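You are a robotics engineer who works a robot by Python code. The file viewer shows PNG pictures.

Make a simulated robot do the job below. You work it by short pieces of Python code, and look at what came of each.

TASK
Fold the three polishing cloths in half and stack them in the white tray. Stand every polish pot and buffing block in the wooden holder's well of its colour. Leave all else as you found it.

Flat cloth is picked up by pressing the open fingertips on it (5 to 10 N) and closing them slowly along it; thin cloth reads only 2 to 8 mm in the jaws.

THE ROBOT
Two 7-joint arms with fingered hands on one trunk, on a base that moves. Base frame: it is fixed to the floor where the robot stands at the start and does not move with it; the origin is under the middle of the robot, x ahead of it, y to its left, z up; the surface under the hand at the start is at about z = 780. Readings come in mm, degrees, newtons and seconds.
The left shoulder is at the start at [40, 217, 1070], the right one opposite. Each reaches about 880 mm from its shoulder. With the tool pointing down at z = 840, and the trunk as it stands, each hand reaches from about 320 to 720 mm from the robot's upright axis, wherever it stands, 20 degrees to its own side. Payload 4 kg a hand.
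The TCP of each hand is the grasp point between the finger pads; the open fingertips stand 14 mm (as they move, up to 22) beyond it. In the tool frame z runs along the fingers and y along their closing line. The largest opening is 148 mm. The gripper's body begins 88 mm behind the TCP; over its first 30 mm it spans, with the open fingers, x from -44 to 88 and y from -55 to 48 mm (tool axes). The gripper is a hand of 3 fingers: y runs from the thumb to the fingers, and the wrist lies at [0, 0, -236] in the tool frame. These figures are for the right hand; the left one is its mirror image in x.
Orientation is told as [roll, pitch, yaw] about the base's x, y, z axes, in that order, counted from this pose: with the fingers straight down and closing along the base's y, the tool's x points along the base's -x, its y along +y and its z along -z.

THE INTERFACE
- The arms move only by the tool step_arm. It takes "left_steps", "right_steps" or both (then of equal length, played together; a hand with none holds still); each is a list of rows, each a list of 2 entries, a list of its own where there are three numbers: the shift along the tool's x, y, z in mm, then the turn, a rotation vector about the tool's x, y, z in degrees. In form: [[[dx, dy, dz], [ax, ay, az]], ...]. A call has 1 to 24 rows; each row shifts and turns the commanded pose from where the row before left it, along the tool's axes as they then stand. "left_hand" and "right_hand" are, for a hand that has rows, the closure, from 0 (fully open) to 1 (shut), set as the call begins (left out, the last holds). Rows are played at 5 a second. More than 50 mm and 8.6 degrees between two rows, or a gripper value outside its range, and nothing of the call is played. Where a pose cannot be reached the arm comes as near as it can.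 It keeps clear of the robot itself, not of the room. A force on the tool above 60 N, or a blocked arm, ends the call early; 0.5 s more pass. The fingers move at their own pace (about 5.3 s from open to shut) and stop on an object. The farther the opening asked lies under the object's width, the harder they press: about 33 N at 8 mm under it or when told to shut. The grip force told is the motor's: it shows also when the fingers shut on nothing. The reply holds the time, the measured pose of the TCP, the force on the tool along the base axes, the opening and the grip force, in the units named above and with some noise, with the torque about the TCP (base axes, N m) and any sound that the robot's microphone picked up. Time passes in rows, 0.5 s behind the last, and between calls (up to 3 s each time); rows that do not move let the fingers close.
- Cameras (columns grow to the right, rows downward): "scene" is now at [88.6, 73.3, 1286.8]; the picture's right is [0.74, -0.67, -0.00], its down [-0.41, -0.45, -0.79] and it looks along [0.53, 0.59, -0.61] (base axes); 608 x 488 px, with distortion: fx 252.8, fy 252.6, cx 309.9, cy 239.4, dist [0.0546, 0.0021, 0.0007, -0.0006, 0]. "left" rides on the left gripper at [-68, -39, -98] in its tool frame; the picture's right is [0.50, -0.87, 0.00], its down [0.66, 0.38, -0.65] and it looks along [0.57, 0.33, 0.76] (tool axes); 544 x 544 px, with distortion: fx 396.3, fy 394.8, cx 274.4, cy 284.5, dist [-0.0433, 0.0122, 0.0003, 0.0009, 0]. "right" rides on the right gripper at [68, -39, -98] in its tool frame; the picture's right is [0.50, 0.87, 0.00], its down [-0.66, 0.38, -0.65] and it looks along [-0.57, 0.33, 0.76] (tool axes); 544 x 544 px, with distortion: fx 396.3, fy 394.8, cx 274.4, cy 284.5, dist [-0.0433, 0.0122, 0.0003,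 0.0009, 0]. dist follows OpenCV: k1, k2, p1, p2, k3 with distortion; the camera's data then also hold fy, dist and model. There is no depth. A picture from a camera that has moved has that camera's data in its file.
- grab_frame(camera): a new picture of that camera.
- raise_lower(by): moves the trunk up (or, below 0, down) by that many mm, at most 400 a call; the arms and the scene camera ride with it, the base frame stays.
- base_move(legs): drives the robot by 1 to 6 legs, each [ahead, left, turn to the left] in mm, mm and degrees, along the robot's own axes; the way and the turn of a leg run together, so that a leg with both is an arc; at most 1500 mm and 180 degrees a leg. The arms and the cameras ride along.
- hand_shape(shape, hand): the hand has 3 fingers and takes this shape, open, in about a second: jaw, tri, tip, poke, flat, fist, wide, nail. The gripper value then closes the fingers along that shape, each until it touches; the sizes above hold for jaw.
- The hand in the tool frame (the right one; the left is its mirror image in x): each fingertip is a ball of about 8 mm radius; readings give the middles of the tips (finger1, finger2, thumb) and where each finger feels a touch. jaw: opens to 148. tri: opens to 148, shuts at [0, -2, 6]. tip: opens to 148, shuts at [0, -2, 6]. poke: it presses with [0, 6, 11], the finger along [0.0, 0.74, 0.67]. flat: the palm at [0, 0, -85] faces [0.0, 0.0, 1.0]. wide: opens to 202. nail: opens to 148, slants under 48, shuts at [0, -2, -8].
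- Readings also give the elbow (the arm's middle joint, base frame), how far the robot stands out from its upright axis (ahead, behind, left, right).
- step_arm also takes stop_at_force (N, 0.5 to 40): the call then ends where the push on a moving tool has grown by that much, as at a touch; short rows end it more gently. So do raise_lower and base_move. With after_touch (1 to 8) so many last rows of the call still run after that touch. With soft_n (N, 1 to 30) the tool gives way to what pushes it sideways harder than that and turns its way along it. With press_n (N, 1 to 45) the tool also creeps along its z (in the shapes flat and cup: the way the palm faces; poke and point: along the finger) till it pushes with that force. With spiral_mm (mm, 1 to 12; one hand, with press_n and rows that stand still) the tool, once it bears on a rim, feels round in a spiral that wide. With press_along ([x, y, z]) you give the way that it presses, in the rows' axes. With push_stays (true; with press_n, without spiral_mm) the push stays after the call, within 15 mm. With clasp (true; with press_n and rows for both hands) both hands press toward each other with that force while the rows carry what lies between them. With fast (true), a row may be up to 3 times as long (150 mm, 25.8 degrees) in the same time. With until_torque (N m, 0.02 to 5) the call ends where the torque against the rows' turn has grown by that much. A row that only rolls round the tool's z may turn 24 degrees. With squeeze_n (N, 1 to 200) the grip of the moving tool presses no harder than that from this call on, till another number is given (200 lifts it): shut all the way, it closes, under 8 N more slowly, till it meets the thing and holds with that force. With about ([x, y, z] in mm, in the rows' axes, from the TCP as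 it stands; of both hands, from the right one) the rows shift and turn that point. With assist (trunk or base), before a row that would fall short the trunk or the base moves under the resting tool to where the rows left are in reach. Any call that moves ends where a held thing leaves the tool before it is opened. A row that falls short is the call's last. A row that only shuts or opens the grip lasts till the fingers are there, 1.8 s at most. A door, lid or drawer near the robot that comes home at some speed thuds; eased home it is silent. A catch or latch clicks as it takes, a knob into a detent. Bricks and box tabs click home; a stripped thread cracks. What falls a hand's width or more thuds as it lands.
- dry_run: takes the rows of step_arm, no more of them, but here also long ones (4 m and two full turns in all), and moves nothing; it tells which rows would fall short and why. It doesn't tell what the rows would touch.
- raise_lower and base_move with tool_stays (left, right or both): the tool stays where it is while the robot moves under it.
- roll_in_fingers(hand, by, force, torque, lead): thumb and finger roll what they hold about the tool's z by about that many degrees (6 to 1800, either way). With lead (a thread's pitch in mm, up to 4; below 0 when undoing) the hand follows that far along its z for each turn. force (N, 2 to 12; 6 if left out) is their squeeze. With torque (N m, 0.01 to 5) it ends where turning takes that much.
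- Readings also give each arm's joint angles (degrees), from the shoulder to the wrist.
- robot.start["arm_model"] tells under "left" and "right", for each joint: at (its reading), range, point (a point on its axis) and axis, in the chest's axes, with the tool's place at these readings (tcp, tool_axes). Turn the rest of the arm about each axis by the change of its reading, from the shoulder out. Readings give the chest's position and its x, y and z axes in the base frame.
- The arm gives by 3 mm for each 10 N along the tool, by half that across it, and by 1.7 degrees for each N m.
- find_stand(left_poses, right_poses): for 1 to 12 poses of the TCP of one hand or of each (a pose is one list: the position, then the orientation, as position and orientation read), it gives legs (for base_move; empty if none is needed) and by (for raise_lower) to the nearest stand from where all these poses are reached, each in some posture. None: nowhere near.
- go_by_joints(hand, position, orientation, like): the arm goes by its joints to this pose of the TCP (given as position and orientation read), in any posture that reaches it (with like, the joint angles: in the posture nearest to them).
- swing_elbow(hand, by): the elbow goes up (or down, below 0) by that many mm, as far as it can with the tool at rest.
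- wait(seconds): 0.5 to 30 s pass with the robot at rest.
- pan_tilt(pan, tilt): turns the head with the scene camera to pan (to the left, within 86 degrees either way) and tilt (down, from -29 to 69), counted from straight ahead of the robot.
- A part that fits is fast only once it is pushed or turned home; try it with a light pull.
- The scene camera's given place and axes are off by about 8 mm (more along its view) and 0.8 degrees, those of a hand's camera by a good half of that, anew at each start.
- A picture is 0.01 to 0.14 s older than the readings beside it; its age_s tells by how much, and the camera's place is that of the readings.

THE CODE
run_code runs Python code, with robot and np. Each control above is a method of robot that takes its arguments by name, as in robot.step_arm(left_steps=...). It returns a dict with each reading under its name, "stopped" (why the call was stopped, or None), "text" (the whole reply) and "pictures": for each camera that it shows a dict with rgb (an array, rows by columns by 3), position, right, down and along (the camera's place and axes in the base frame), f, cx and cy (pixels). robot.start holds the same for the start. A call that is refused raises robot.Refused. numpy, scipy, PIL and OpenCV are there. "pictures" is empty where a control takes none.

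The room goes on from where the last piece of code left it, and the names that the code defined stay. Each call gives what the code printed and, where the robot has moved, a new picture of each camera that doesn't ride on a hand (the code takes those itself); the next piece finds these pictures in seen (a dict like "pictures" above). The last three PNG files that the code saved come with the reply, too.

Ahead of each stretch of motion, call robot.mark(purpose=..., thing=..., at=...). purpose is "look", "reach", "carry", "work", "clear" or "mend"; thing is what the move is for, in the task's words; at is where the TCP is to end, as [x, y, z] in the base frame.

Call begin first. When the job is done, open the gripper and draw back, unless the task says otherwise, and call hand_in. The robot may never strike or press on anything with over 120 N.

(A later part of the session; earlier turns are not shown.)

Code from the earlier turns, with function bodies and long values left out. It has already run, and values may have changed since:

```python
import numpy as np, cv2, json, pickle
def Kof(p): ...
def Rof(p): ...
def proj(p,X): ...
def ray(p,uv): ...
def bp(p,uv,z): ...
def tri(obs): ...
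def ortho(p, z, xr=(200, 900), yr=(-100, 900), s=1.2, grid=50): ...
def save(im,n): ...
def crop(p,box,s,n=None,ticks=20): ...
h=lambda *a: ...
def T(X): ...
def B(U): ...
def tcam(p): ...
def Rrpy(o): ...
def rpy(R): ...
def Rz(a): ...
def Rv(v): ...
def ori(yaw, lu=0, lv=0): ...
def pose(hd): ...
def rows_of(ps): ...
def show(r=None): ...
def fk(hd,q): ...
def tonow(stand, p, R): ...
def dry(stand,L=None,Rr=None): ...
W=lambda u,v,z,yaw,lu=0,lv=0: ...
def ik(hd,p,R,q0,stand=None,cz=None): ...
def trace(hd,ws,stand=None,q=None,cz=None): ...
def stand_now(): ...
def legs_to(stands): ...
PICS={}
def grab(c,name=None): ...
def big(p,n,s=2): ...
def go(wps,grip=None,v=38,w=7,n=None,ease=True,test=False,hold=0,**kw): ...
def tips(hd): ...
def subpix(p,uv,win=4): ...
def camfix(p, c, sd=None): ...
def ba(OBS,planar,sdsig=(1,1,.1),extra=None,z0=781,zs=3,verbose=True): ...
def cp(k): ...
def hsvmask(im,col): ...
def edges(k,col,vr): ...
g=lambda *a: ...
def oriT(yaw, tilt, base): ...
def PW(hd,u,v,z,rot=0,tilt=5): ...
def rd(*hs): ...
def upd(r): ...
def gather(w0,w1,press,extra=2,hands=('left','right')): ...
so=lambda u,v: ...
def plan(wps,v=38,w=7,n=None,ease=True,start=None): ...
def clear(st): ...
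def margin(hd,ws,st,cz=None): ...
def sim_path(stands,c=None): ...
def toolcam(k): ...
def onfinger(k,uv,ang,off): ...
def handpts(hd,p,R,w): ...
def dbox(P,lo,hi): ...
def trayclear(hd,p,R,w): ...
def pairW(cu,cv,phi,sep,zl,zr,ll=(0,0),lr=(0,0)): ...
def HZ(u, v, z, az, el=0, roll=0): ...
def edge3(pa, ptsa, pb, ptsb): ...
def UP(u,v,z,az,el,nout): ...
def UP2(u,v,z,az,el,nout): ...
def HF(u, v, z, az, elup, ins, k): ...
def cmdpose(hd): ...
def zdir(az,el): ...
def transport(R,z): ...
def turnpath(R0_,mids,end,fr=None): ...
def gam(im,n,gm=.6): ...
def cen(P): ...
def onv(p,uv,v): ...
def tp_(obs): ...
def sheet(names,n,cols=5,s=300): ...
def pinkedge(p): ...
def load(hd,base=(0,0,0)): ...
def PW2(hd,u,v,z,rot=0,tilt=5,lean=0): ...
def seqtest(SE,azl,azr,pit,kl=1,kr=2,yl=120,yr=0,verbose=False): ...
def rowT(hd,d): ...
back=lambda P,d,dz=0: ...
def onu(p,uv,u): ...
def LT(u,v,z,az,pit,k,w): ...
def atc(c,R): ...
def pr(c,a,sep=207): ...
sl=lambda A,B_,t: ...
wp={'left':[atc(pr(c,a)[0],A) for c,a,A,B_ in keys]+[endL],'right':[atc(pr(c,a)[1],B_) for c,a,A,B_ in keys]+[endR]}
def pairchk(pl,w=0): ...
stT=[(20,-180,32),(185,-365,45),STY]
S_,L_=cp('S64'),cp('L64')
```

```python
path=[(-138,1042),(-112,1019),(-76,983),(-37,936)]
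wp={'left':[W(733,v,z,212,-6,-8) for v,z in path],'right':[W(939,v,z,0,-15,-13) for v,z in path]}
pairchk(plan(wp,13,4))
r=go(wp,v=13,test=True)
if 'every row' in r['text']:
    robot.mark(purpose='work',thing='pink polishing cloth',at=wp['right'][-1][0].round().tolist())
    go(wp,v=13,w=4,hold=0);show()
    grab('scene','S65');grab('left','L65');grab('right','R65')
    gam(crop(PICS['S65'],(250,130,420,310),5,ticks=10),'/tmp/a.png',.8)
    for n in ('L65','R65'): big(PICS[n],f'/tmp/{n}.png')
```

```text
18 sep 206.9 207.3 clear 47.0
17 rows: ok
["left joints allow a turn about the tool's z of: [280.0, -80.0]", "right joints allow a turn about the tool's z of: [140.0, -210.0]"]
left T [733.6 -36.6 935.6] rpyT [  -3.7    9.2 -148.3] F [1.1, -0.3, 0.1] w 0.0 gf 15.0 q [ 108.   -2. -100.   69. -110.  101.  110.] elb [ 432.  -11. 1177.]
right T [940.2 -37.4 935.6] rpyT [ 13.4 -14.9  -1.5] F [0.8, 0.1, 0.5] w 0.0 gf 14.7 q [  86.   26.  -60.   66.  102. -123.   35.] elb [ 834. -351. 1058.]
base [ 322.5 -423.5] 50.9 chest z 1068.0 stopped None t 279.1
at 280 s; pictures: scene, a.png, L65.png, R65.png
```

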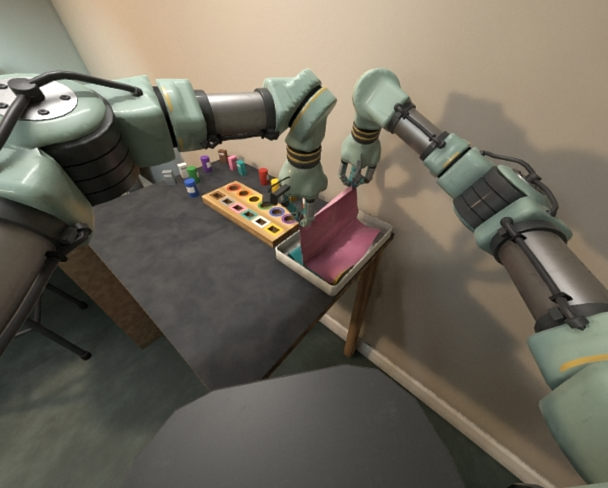

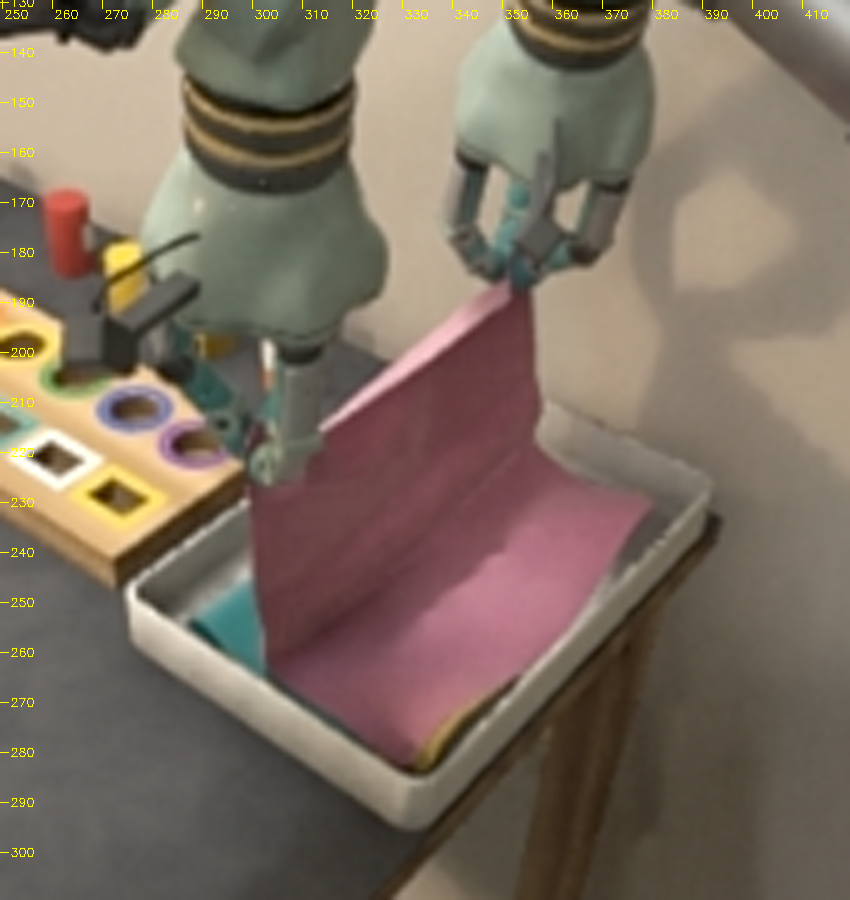

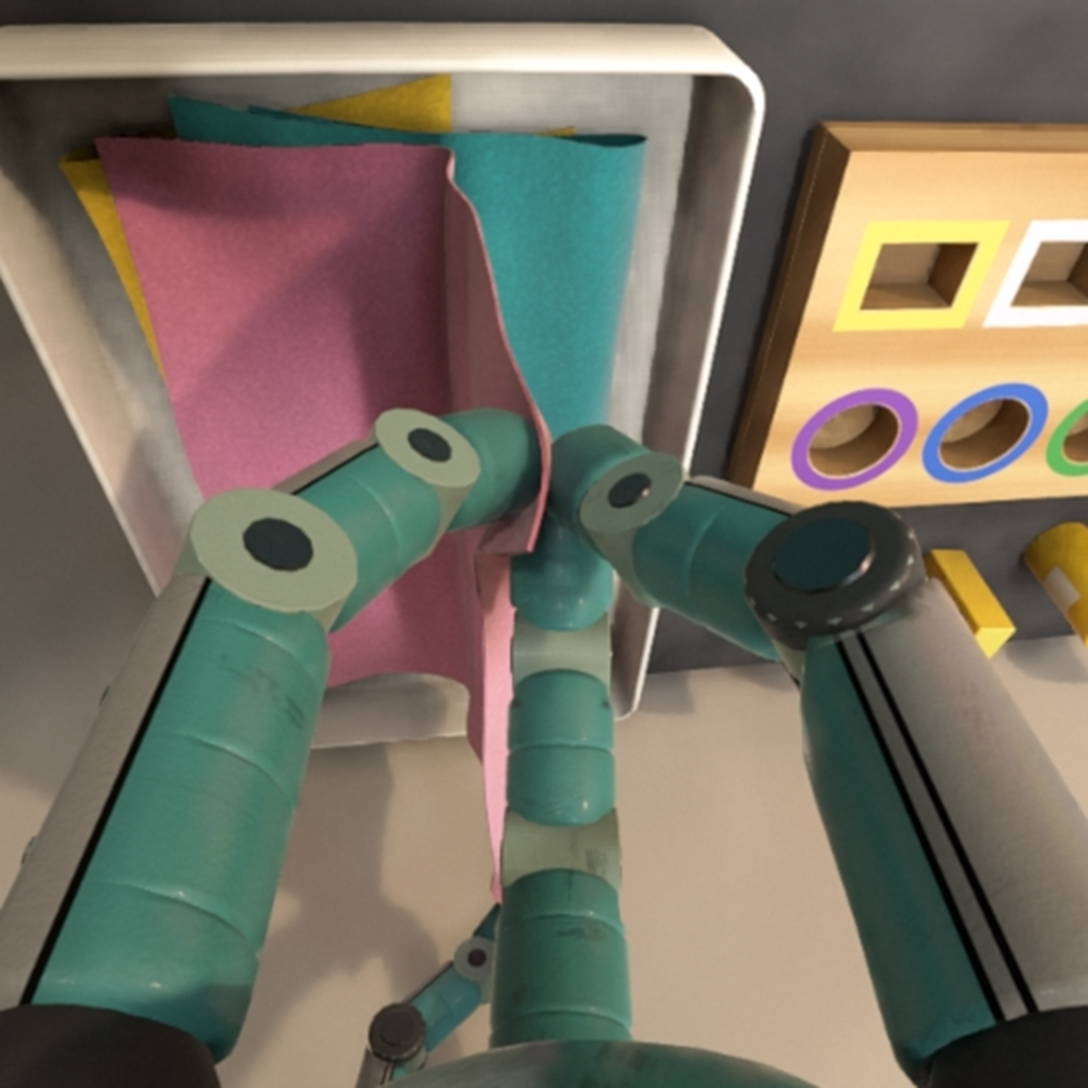

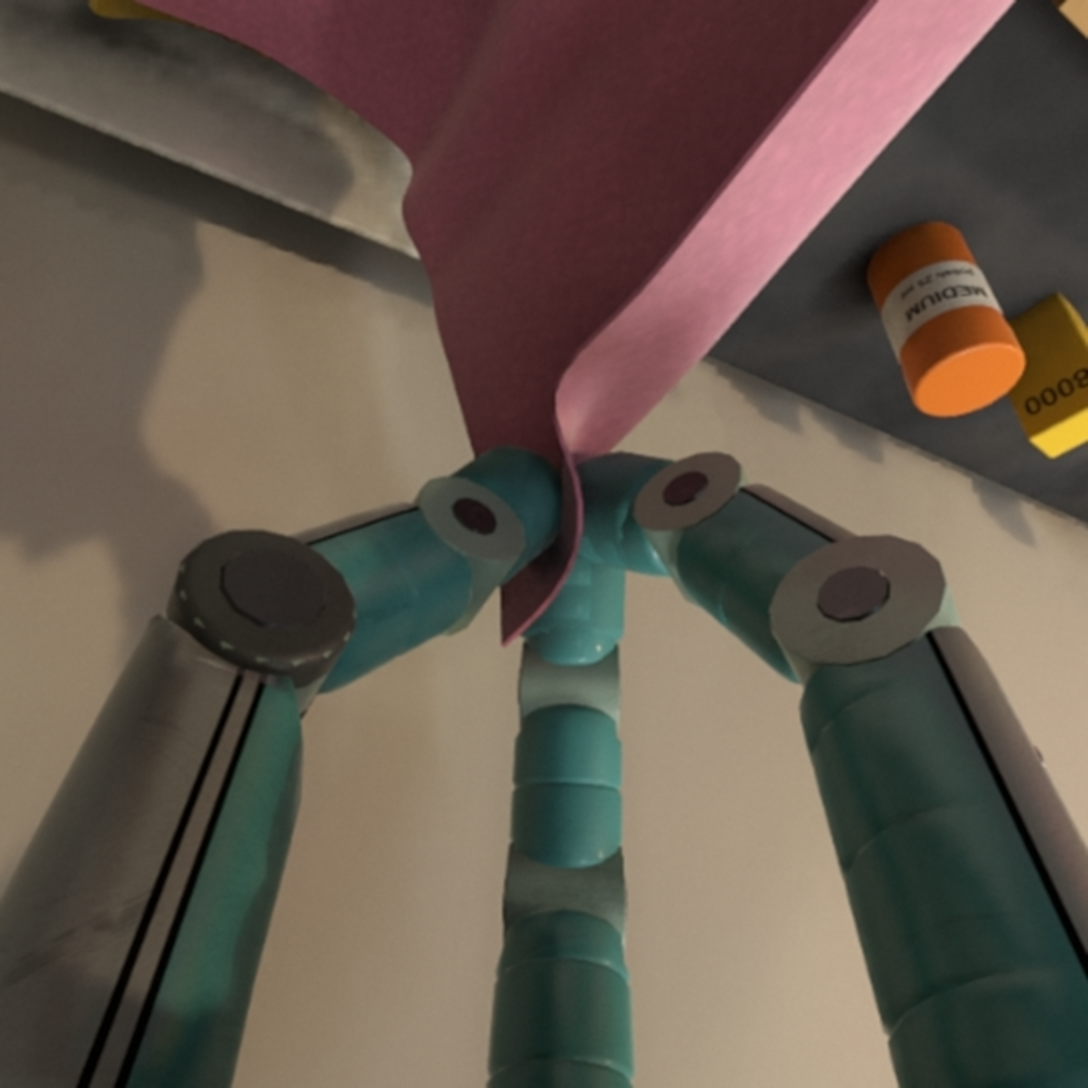

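```python
S_,L_=cp('S65'),cp('L65')
print('near',tp_([(S_,(332,281.5)),(L_,(47,69))]),T(bp(L_,(47,69),792)))
print('edge',[T(bp(L_,uv,790)).round().tolist() for uv in [(65,130),(80,183),(101,247)]],'far',[T(bp(S_,(379.5,229),z)).round().tolist() for z in (790,797)],[T(bp(S_,uv,790)).round().tolist() for uv in [(372,243),(364,256),(355,263)]])
print('bend',T(bp(L_,(224,74),793)).round(),tp_([(S_,(302.5,263)),(L_,(225,75))]))
```

```text
near (array([ 723. , -140.5,  793. ]), [0.9, 0.9]) [ 722.5 -140.4  792. ]
edge [[757.0, -143.0, 790.0], [793.0, -145.0, 790.0], [849.0, -146.0, 790.0]] far [[979.0, -129.0, 790.0], [971.0, -132.0, 797.0]] [[910.0, -143.0, 790.0], [851.0, -153.0, 790.0], [814.0, -149.0, 790.0]]
bend [726. -48. 793.] (array([725.3, -46.6, 791.3]), [2.0, 2.0])
at 280 s; pictures: none, as the robot has not moved
```

```python
wp={'left':[W(735,-58,898,211,-4,-10),W(736,-86,856,210,-2,-12),W(737,-112,821,210,0,-12)],
    'right':[W(942,-57,898,0,-15,-14),W(943,-83,856,0,-15,-14),W(944,-108,822,0,-15,-14)]}
br={'left':[W(739,-124,829,210,0,-8),W(741,-138,856,205,-2,-6)],'right':[W(943,-120,830,0,-15,-9),W(938,-135,857,0,-15,-6)]}
pl=plan(wp,13,4);pairchk(pl)
for hd in wp: print(hd,[trayclear(hd,*p,0)[0] for p in pl[hd][-4:]],trayclear(hd,*wp[hd][-1],20),[trayclear(hd,*p,20)[:2] for p in br[hd]])
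r=go(wp,v=13,w=4,test=True)
ok=all(trayclear(hd,*p,20)[0]>1 for hd in wp for p in [wp[hd][-1]]+br[hd])
if 'every row' in r['text'] and ok:
    robot.mark(purpose='work',thing='pink polishing cloth',at=wp['right'][-1][0].round().tolist())
    go(wp,v=13,w=4,hold=0);show()
    grab('scene','S66');grab('left','L66');grab('right','R66')
    for n in ('L66','R66'): big(PICS[n],f'/tmp/{n}.png')
```

```text
13 sep 207.4 208.6 clear 23.0
left [np.float64(27.7), np.float64(21.2), np.float64(16.9), np.float64(15.4)] (np.float64(11.5), np.float64(204.0), np.float64(803.6)) [(np.float64(10.3), np.float64(202.0)), (np.float64(24.7), np.float64(205.9))]
right [np.float64(34.4), np.float64(29.2), np.float64(21.0), np.float64(16.1)] (np.float64(10.4), np.float64(20.2), np.float64(803.8)) [(np.float64(10.0), np.float64(21.0)), (np.float64(25.8), np.float64(25.9))]
12 rows: ok
["left joints allow a turn about the tool's z of: [290.0, -70.0]", "right joints allow a turn about the tool's z of: [130.0, -200.0]"]
left T [ 737.  -112.5  820.8] rpyT [ -10.2    6.4 -150.6] F [1.1, 0.2, 0.7] w 0.0 gf 15.3 q [  99.  -12. -106.   72. -116.   98.  122.] elb [ 481.  -53. 1115.]
right T [ 942.8 -108.1  821.5] rpyT [ 14.1 -14.9  -2.1] F [0.9, 0.4, 0.8] w 0.0 gf 14.9 q [  70.   39.  -60.   86.   94. -112.   36.] elb [ 857. -437.  980.]
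base [ 322.5 -423.5] 50.9 chest z 1068.0 stopped None t 286.7
at 288 s; pictures: scene, L66.png, R66.png
```

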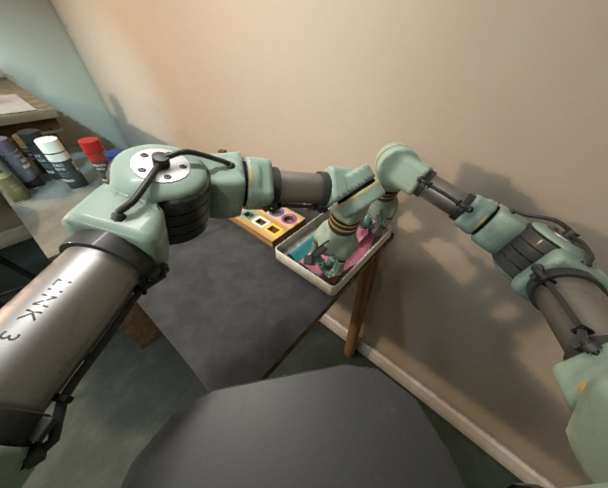

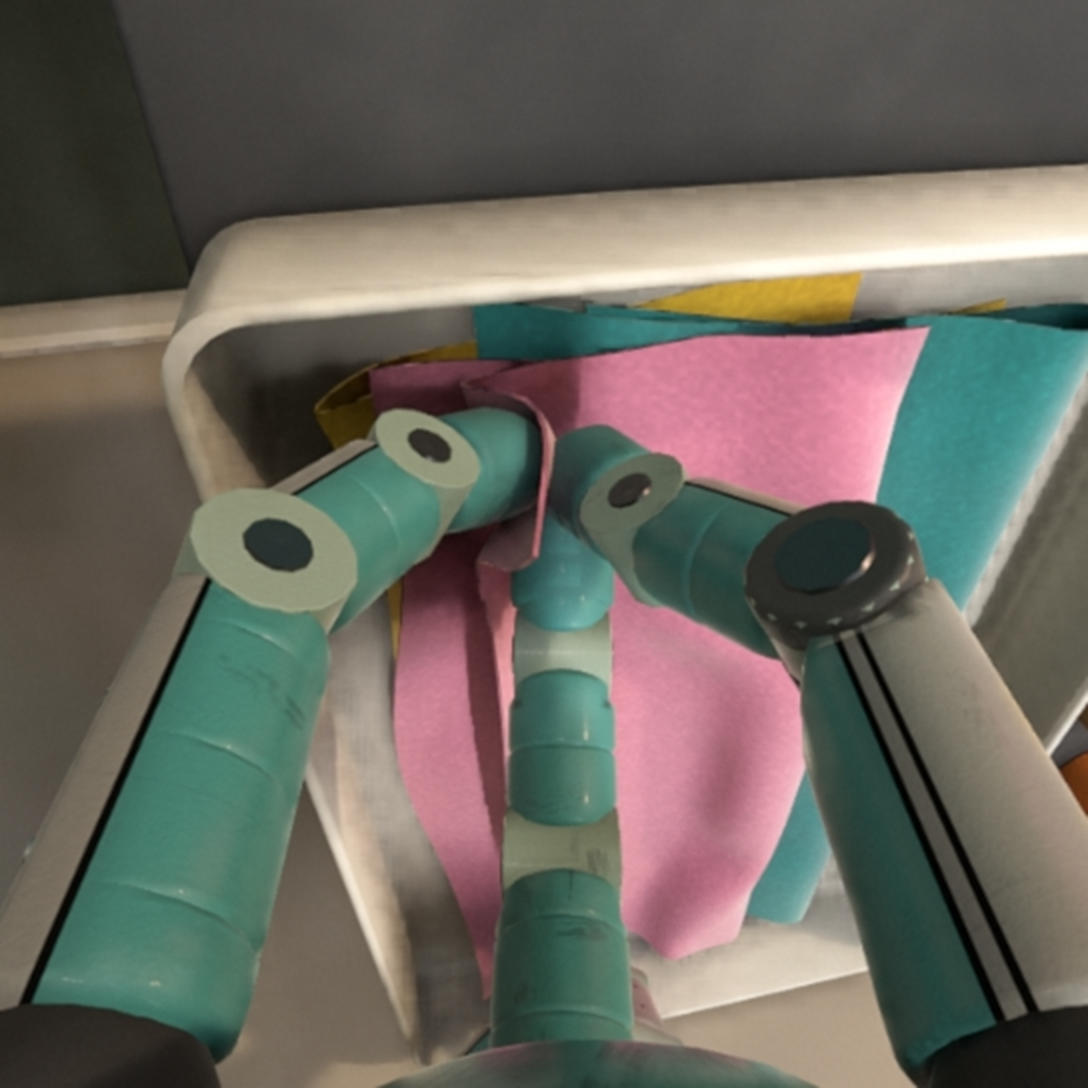

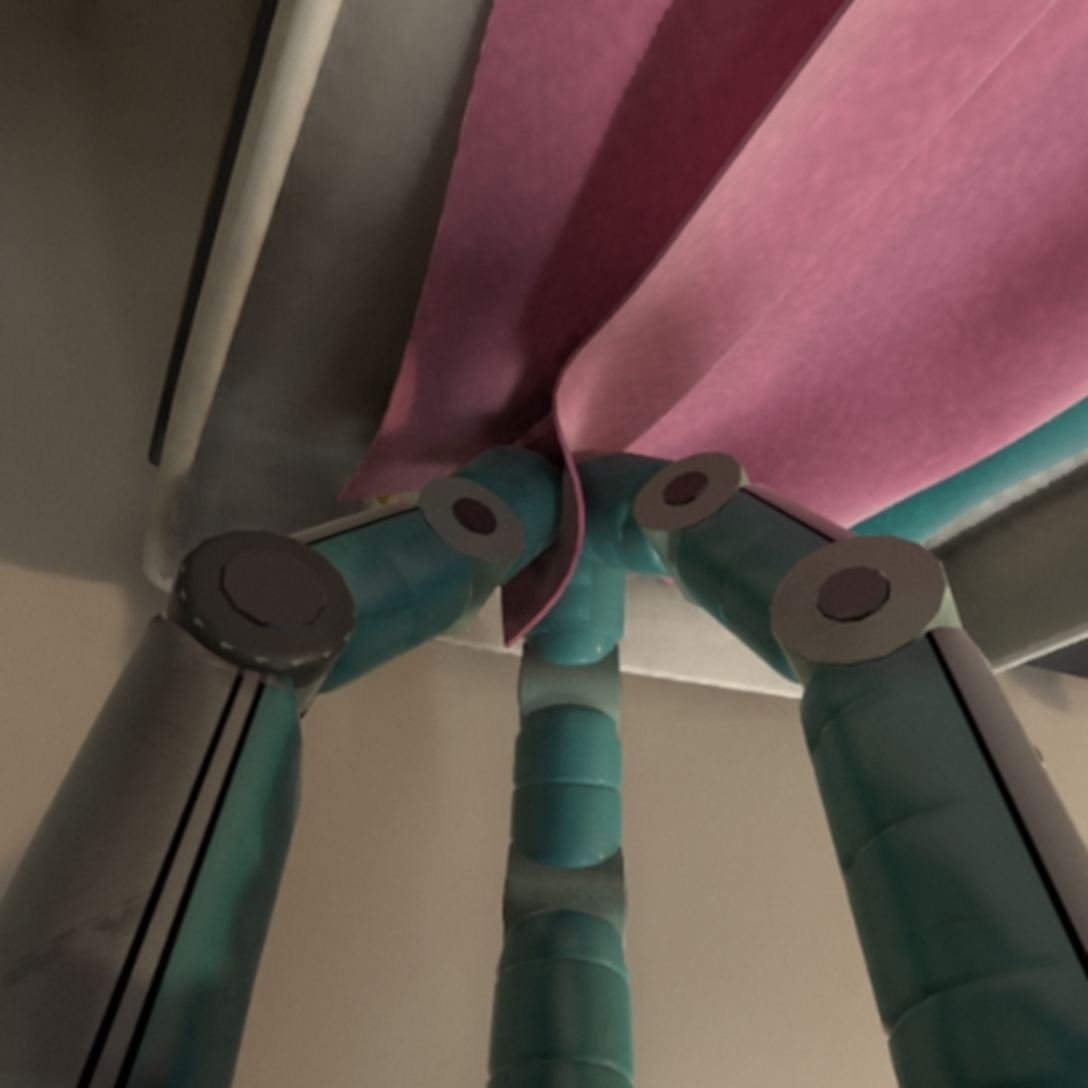

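```python
L_,R_=cp('L66'),cp('R66')
print('fold',[T(bp(L_,uv,796)).round().tolist() for uv in [(465,163),(447,215),(438,250),(398,395),(372,462)]])
print('slack',T(bp(L_,(231,191),796)).round(),T(bp(L_,(231,191),802)).round(),'lower corner',T(bp(L_,(185,185),793)).round())
print('R fold',[T(bp(R_,uv,797)).round().tolist() for uv in [(425,263),(543,200)]],'lower far corner',T(bp(R_,(169,249),797)).round(),'slack',T(bp(R_,(257,223),800)).round())
gam(crop(PICS['L66'],(150,130,500,320),4),'/tmp/a.png',1)
```

```text
fold [[722.0, -37.0, 796.0], [745.0, -37.0, 796.0], [763.0, -36.0, 796.0], [878.0, -29.0, 796.0], [974.0, -30.0, 796.0]]
slack [ 725. -124.  796.] [ 721. -125.  802.] lower corner [ 722. -139.  793.]
R fold [[941.0, -30.0, 797.0], [892.0, -23.0, 797.0]] lower far corner [ 975. -133.  797.] slack [ 944. -112.  800.]
at 288 s; pictures: a.png
```

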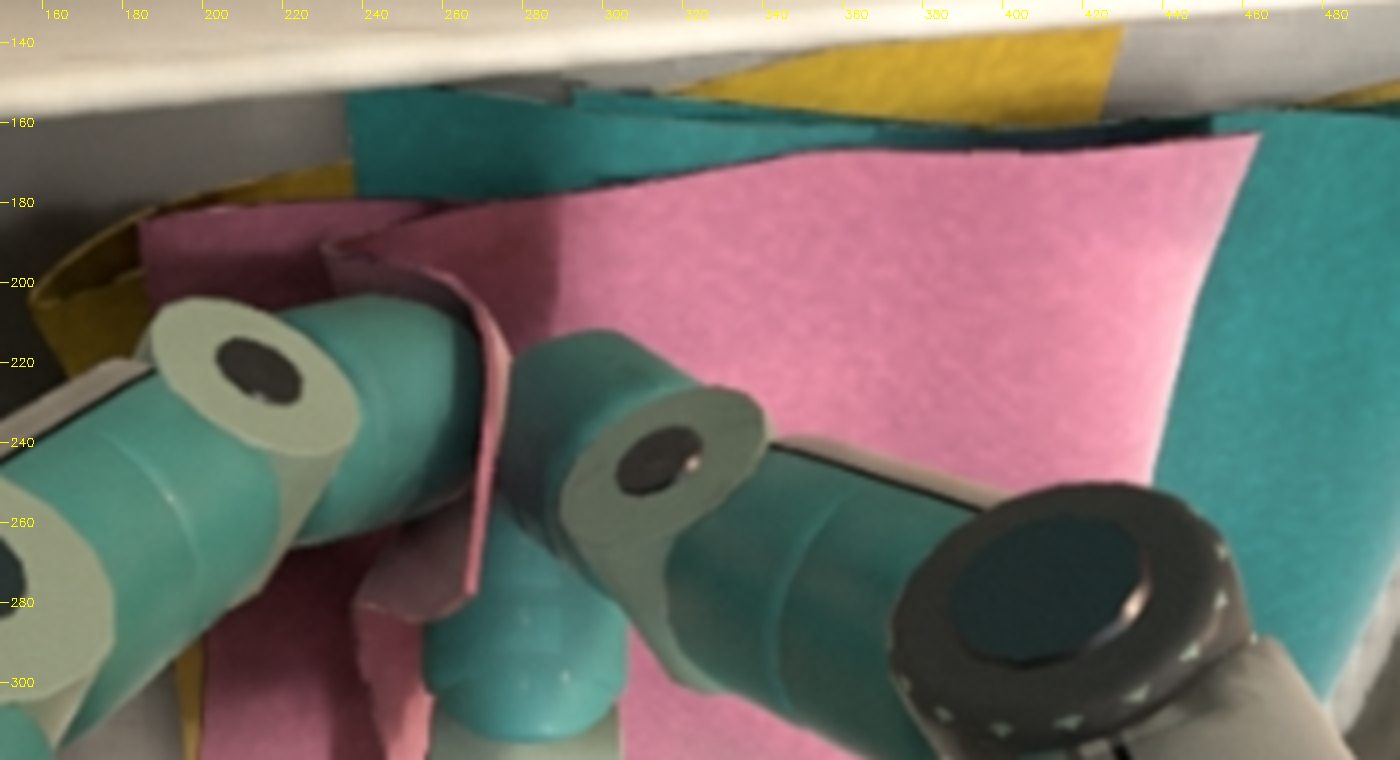

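```python
pa=[(-92,872,-11),(-45,925,-9),(-13,908,-8)]
wp={'left':[W(736,v,z,210,-3,lv) for v,z,lv in pa],'right':[W(942,v+d,z,0,-15,lv-4) for (v,z,lv),d in zip(pa,(3,5,7))]}
pairchk(plan(wp,16,4));r=go(wp,v=16,test=True)
if 'every row' in r['text']:
    robot.mark(purpose='mend',thing='pink polishing cloth',at=wp['right'][-1][0].round().tolist())
    go(wp,v=15,w=4,hold=0);show()
    grab('scene','S67');grab('left','L67')
    gam(crop(PICS['S67'],(250,130,420,310),5,ticks=10),'/tmp/a.png',.8);big(PICS['L67'],'/tmp/b.png')
```

```text
13 sep 207.3 207.4 clear 23.0
12 rows: ok
["left joints allow a turn about the tool's z of: [270.0, -90.0]", "right joints allow a turn about the tool's z of: [140.0, -190.0]"]
left T [737.3 -13.  908.2] rpyT [  -5.7    6.4 -150.2] F [0.7, 0.0, 0.5] w 0.0 gf 14.9 q [ 106.   -4. -104.   62. -109.  101.  102.] elb [ 444.  -18. 1160.]
right T [942.7  -6.1 908.5] rpyT [ 12.5 -14.6  -1.6] F [0.7, 0.3, 1.0] w 0.0 gf 15.1 q [  85.   20.  -61.   56.   96. -116.   28.] elb [ 814. -319. 1054.]
base [ 322.5 -423.5] 50.9 chest z 1068.0 stopped None t 294.6
at 295 s; pictures: scene, a.png, b.png
```

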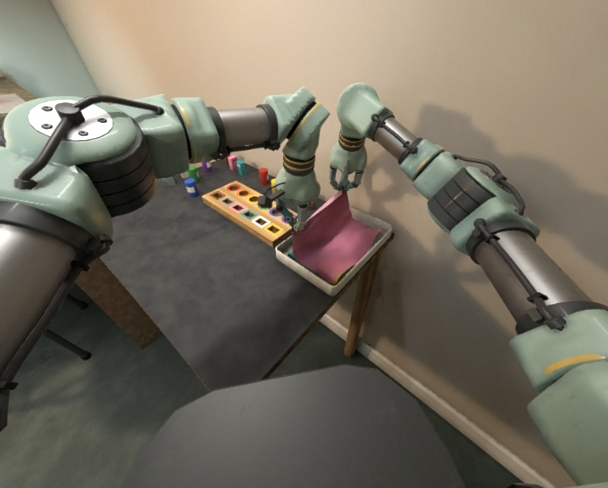

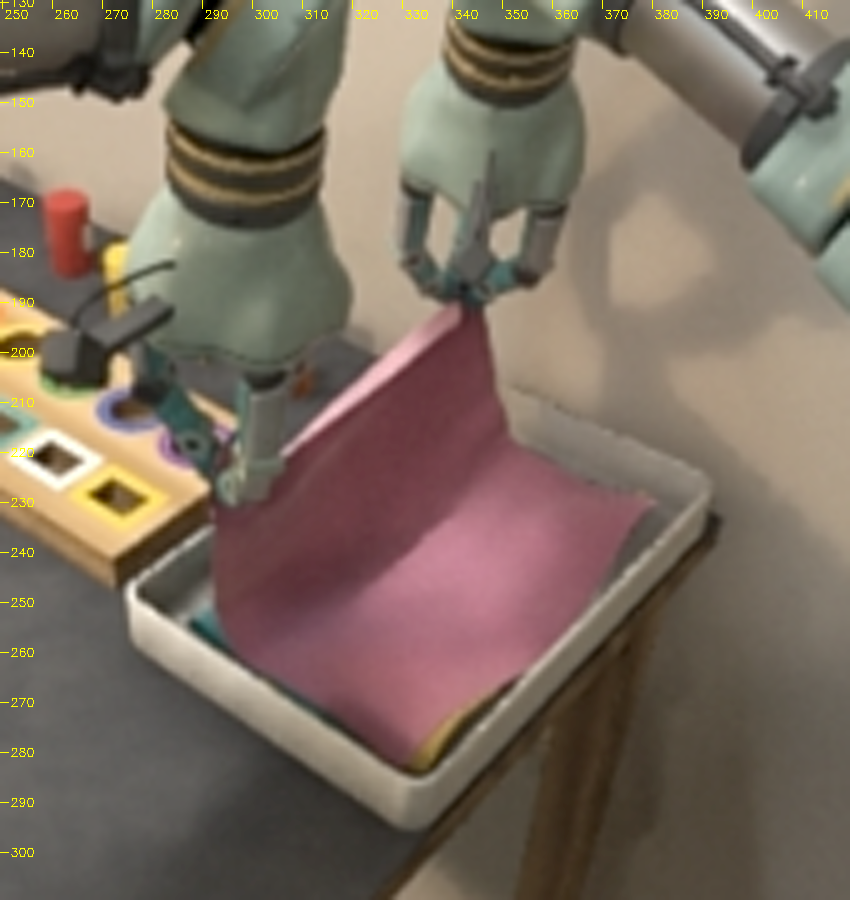

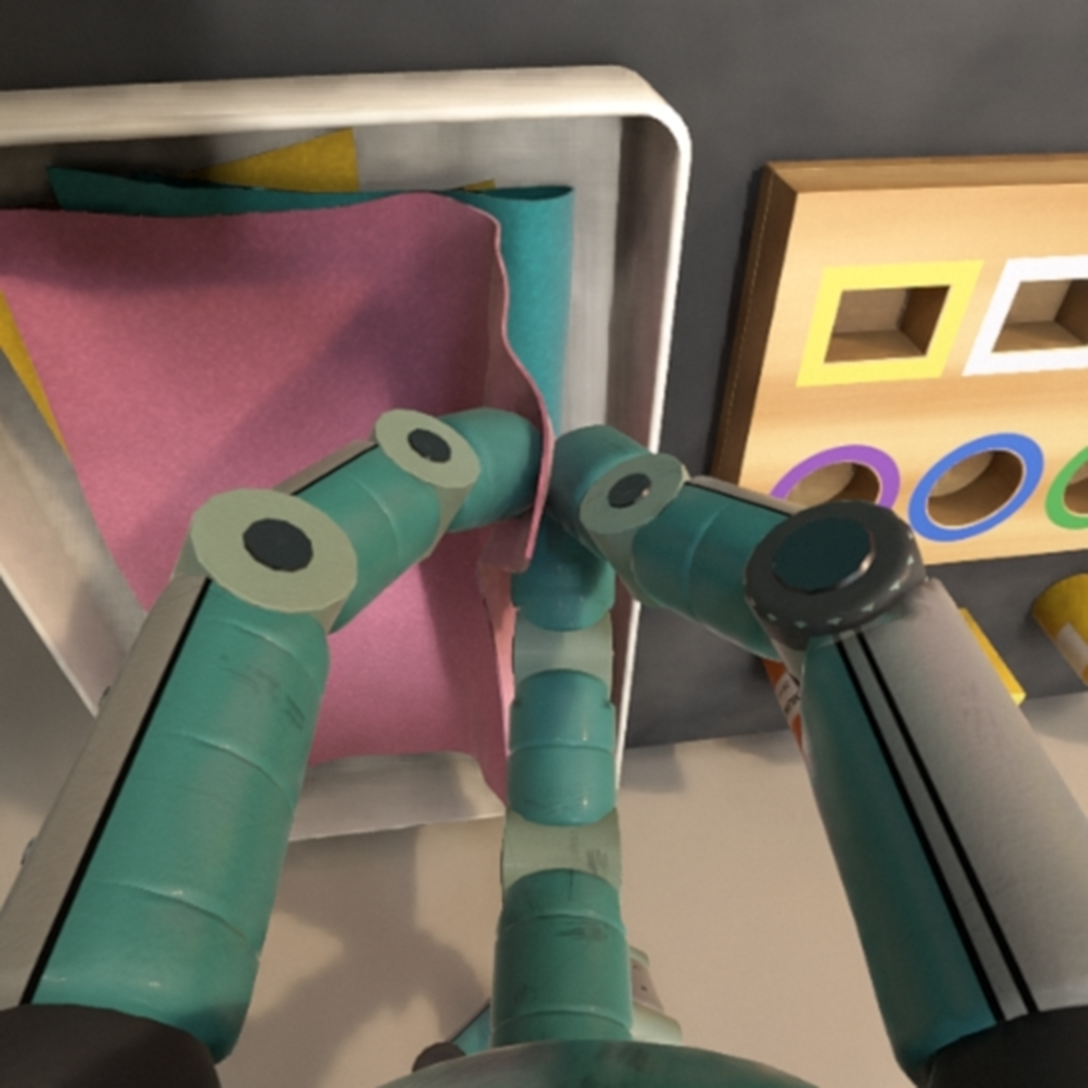

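```python
pa=[(-44,892,-9),(-82,860,-10),(-115,823,-10)]
wp={'left':[W(737,v,z,210,-1,lv) for v,z,lv in pa],'right':[W(943,v+6,z,y,-15,lv-3) for (v,z,lv),y in zip(pa,(3,7,10))]}
br={'left':[W(739,-126,832,210,0,-7),W(741,-140,860,205,-2,-5)],'right':[W(943,-121,832,10,-15,-8),W(938,-137,860,10,-15,-5)]}
pairchk(plan(wp,13,4))
print([[trayclear(hd,*p,20)[:2] for p in [wp[hd][-1]]+br[hd]] for hd in wp])
r=go(wp,v=13,w=4,test=True)
ok=all(trayclear(hd,*p,20)[0]>1 for hd in wp for p in [wp[hd][-1]]+br[hd])
if 'every row' in r['text'] and ok:
    robot.mark(purpose='work',thing='pink polishing cloth',at=wp['right'][-1][0].round().tolist())
    go(wp,v=13,w=4,hold=0);show()
    grab('left','L68');grab('right','R68')
    for n in ('L68','R68'): big(PICS[n],f'/tmp/{n}.png')
```

```text
13 sep 206.8 207.5 clear 26.0
[[(np.float64(11.5), np.float64(208.1)), (np.float64(11.7), np.float64(202.0)), (np.float64(28.2), np.float64(205.9))], [(np.float64(12.0), np.float64(25.9)), (np.float64(12.9), np.float64(25.6)), (np.float64(29.3), np.float64(30.4))]]
12 rows: ok
["left joints allow a turn about the tool's z of: [290.0, -70.0]", "right joints allow a turn about the tool's z of: [140.0, -190.0]"]
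left T [ 736.2 -115.1  823.2] rpyT [  -8.4    5.8 -150.4] F [1.2, 0.3, 0.5] w 0.0 gf 15.0 q [  99.  -11. -105.   72. -115.   97.  123.] elb [ 478.  -48. 1116.]
right T [ 942.8 -109.2  823.5] rpyT [ 10.3 -17.1   8.5] F [0.5, 0.6, 0.6] w 0.0 gf 14.6 q [  70.   38.  -59.   86.   94. -114.   27.] elb [ 856. -433.  980.]
base [ 322.5 -423.5] 50.9 chest z 1068.0 stopped None t 301.8
at 303 s; pictures: scene, L68.png, R68.png
```

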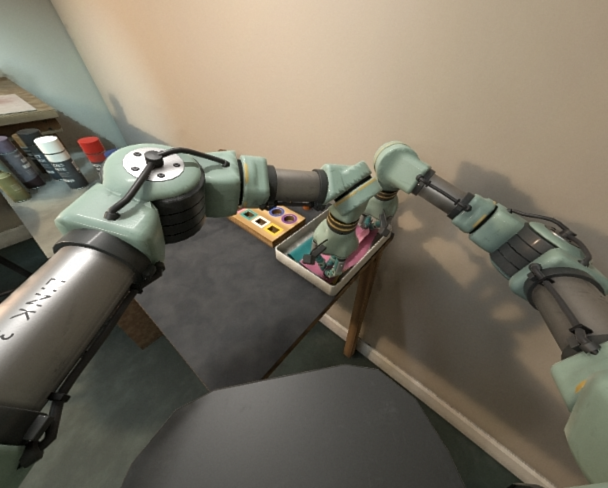

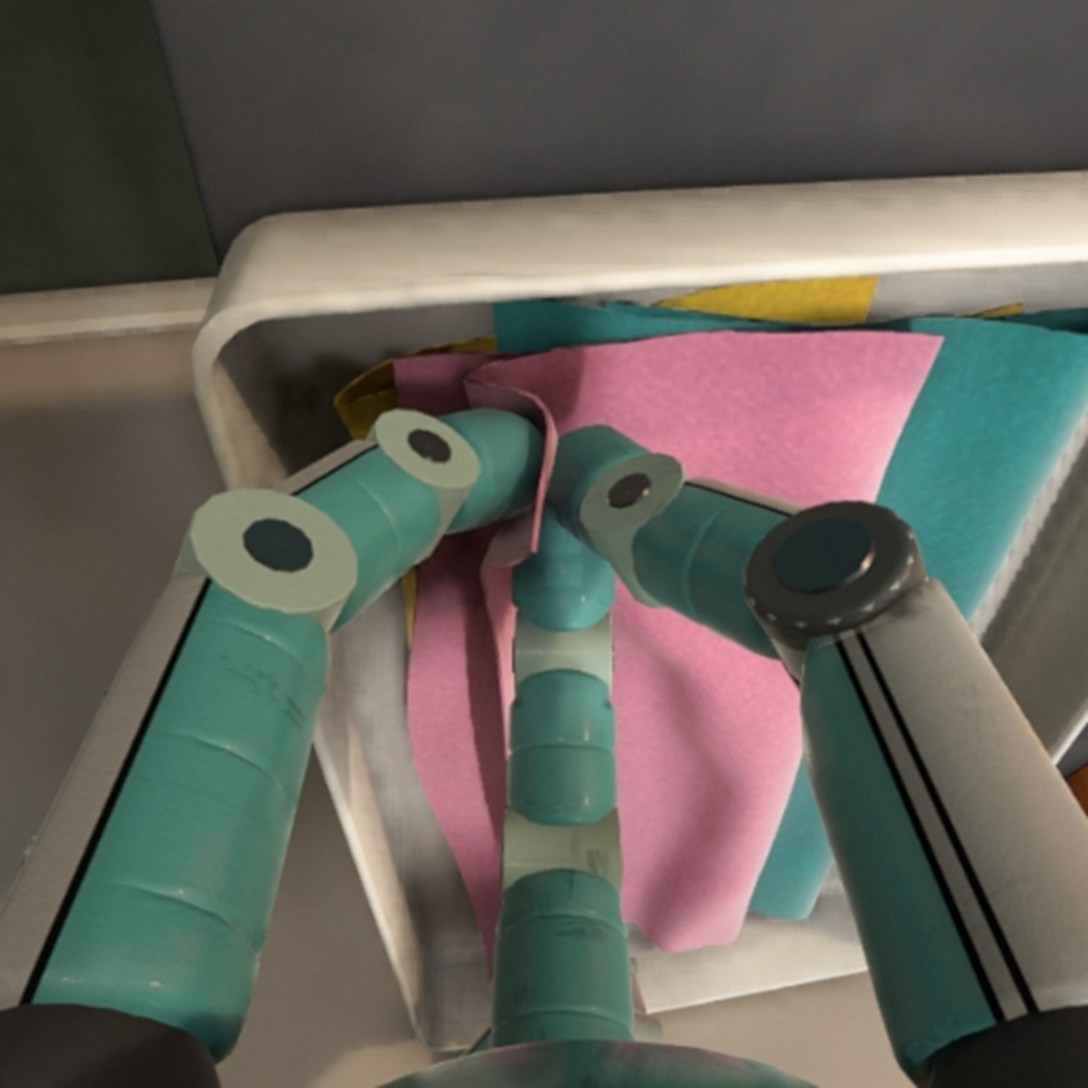

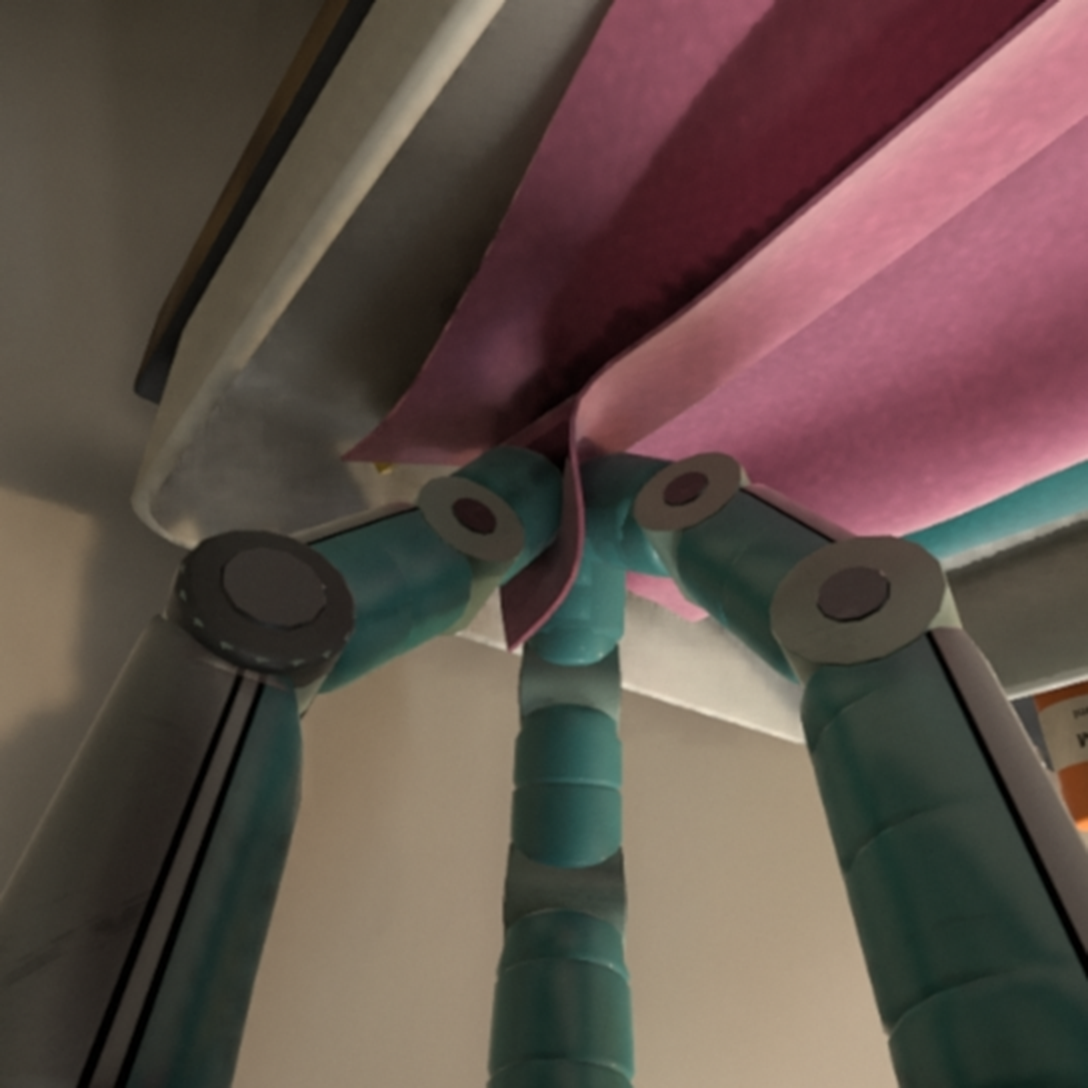

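```python
pa=[(-92,874,-10),(-42,922,-9),(3,892,-8)]
wp={'left':[W(737,v,z,210,-3,lv) for v,z,lv in pa],'right':[W(943,v+d,z,8,-15,lv-4) for (v,z,lv),d in zip(pa,(4,5,6))]}
pairchk(plan(wp,16,4));r=go(wp,v=16,test=True)
if 'every row' in r['text']:
    robot.mark(purpose='mend',thing='pink polishing cloth',at=wp['right'][-1][0].round().tolist())
    go(wp,v=16,w=4,hold=0);show()
    grab('scene','S69');grab('left','L69')
    gam(crop(PICS['S69'],(250,160,420,310),6,ticks=10),'/tmp/a.png',.8);big(PICS['L69'],'/tmp/b.png')
```

```text
14 sep 207.3 208.2 clear 25.0
13 rows: ok
["left joints allow a turn about the tool's z of: [270.0, -90.0]", "right joints allow a turn about the tool's z of: [150.0, -180.0]"]
left T [737.3   4.4 891.7] rpyT [  -5.2    6.4 -150.3] F [0.6, -0.2, 0.2] w 0.0 gf 15.1 q [ 104.   -3. -104.   60. -109.   99.  101.] elb [ 442.  -12. 1148.]
right T [943.6   9.2 891.5] rpyT [ 10.4 -16.4   6.5] F [0.7, 0.2, 0.3] w 0.0 gf 14.9 q [  84.   17.  -60.   50.   91. -112.   16.] elb [ 801. -303. 1047.]
base [ 322.5 -423.5] 50.9 chest z 1068.0 stopped None t 309.4
at 310 s; pictures: scene, a.png, b.png
```

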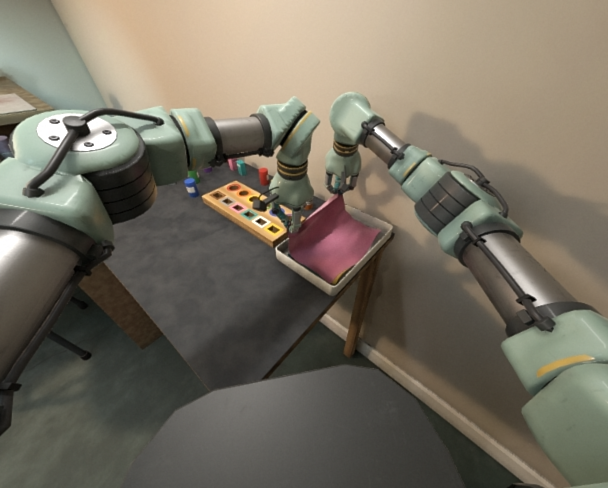

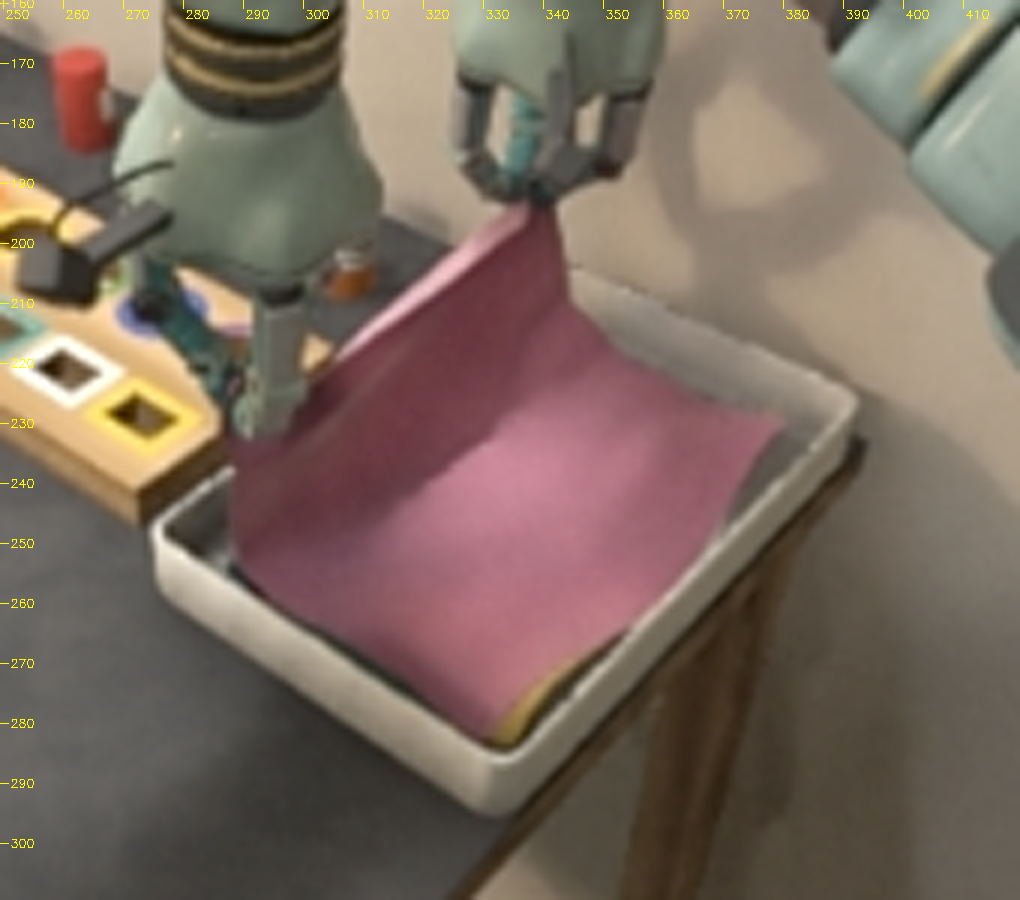

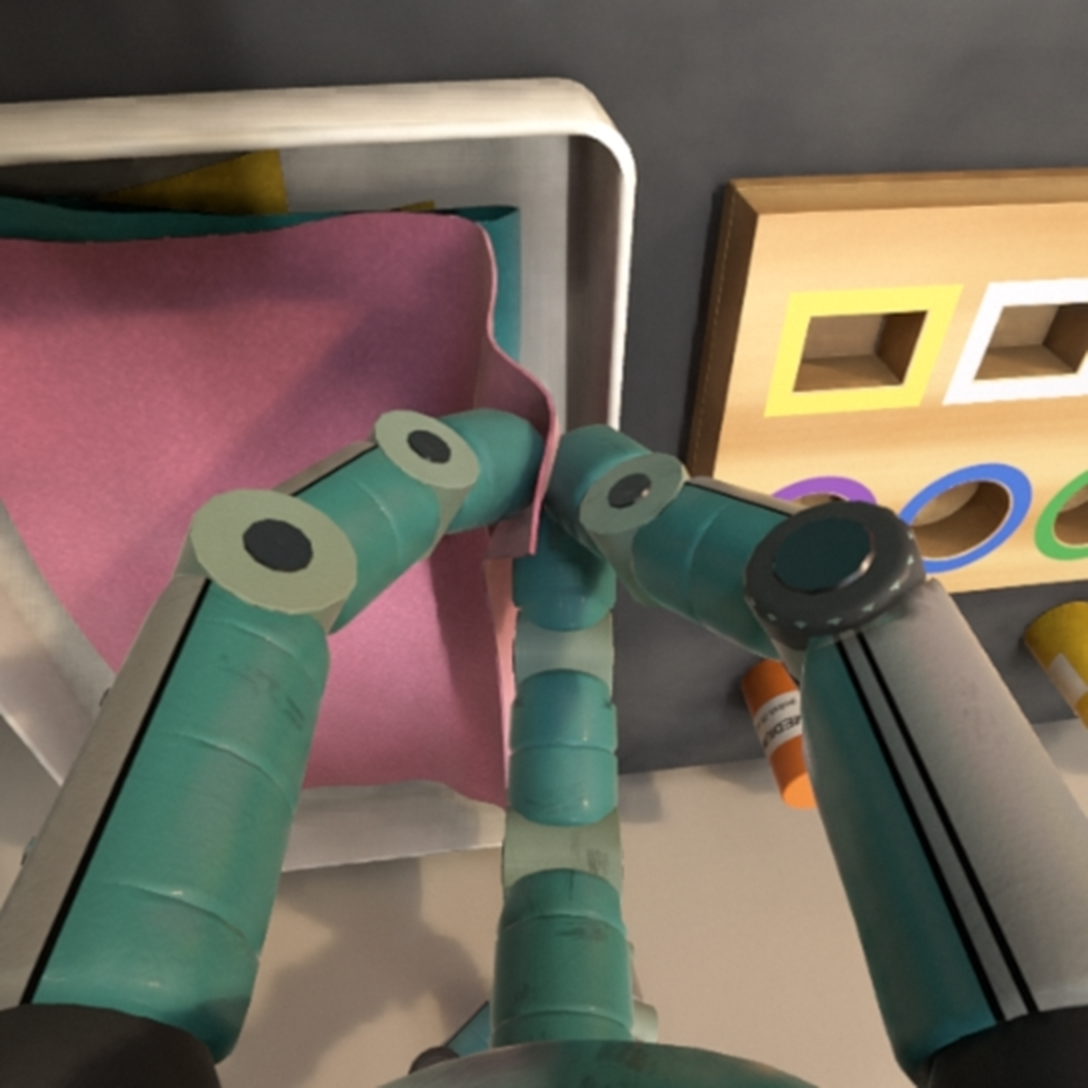

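```python
pa=[(-38,874,-9),(-80,848,-10),(-113,822,-10)]
wp={'left':[W(737,v,z,210,-1,lv) for v,z,lv in pa],'right':[W(943,v+5,z,10,-15,lv-3) for (v,z,lv) in pa]}
robot.mark(purpose='work',thing='pink polishing cloth',at=wp['right'][-1][0].round().tolist())
go(wp,v=13,w=4,hold=0);show()
grab('left','L70');grab('right','R70')
L_=cp('L70')
for n in ('L70','R70'): big(PICS[n],f'/tmp/{n}.png')
```

```text
["left joints allow a turn about the tool's z of: [290.0, -70.0]", "right joints allow a turn about the tool's z of: [140.0, -190.0]"]
left T [ 736.8 -113.8  821.7] rpyT [  -8.1    5.8 -150.5] F [0.6, 0.6, 0.3] w 0.0 gf 15.1 q [  99.  -11. -106.   72. -115.   97.  122.] elb [ 478.  -47. 1115.]
right T [ 942.4 -108.2  822.7] rpyT [ 10.3 -17.2   8.5] F [0.4, 0.3, 0.6] w 0.0 gf 15.1 q [  71.   38.  -61.   86.   94. -113.   27.] elb [ 857. -433.  983.]
base [ 322.5 -423.5] 50.9 chest z 1068.0 stopped None t 313.3
at 314 s; pictures: scene, L70.png, R70.png
```

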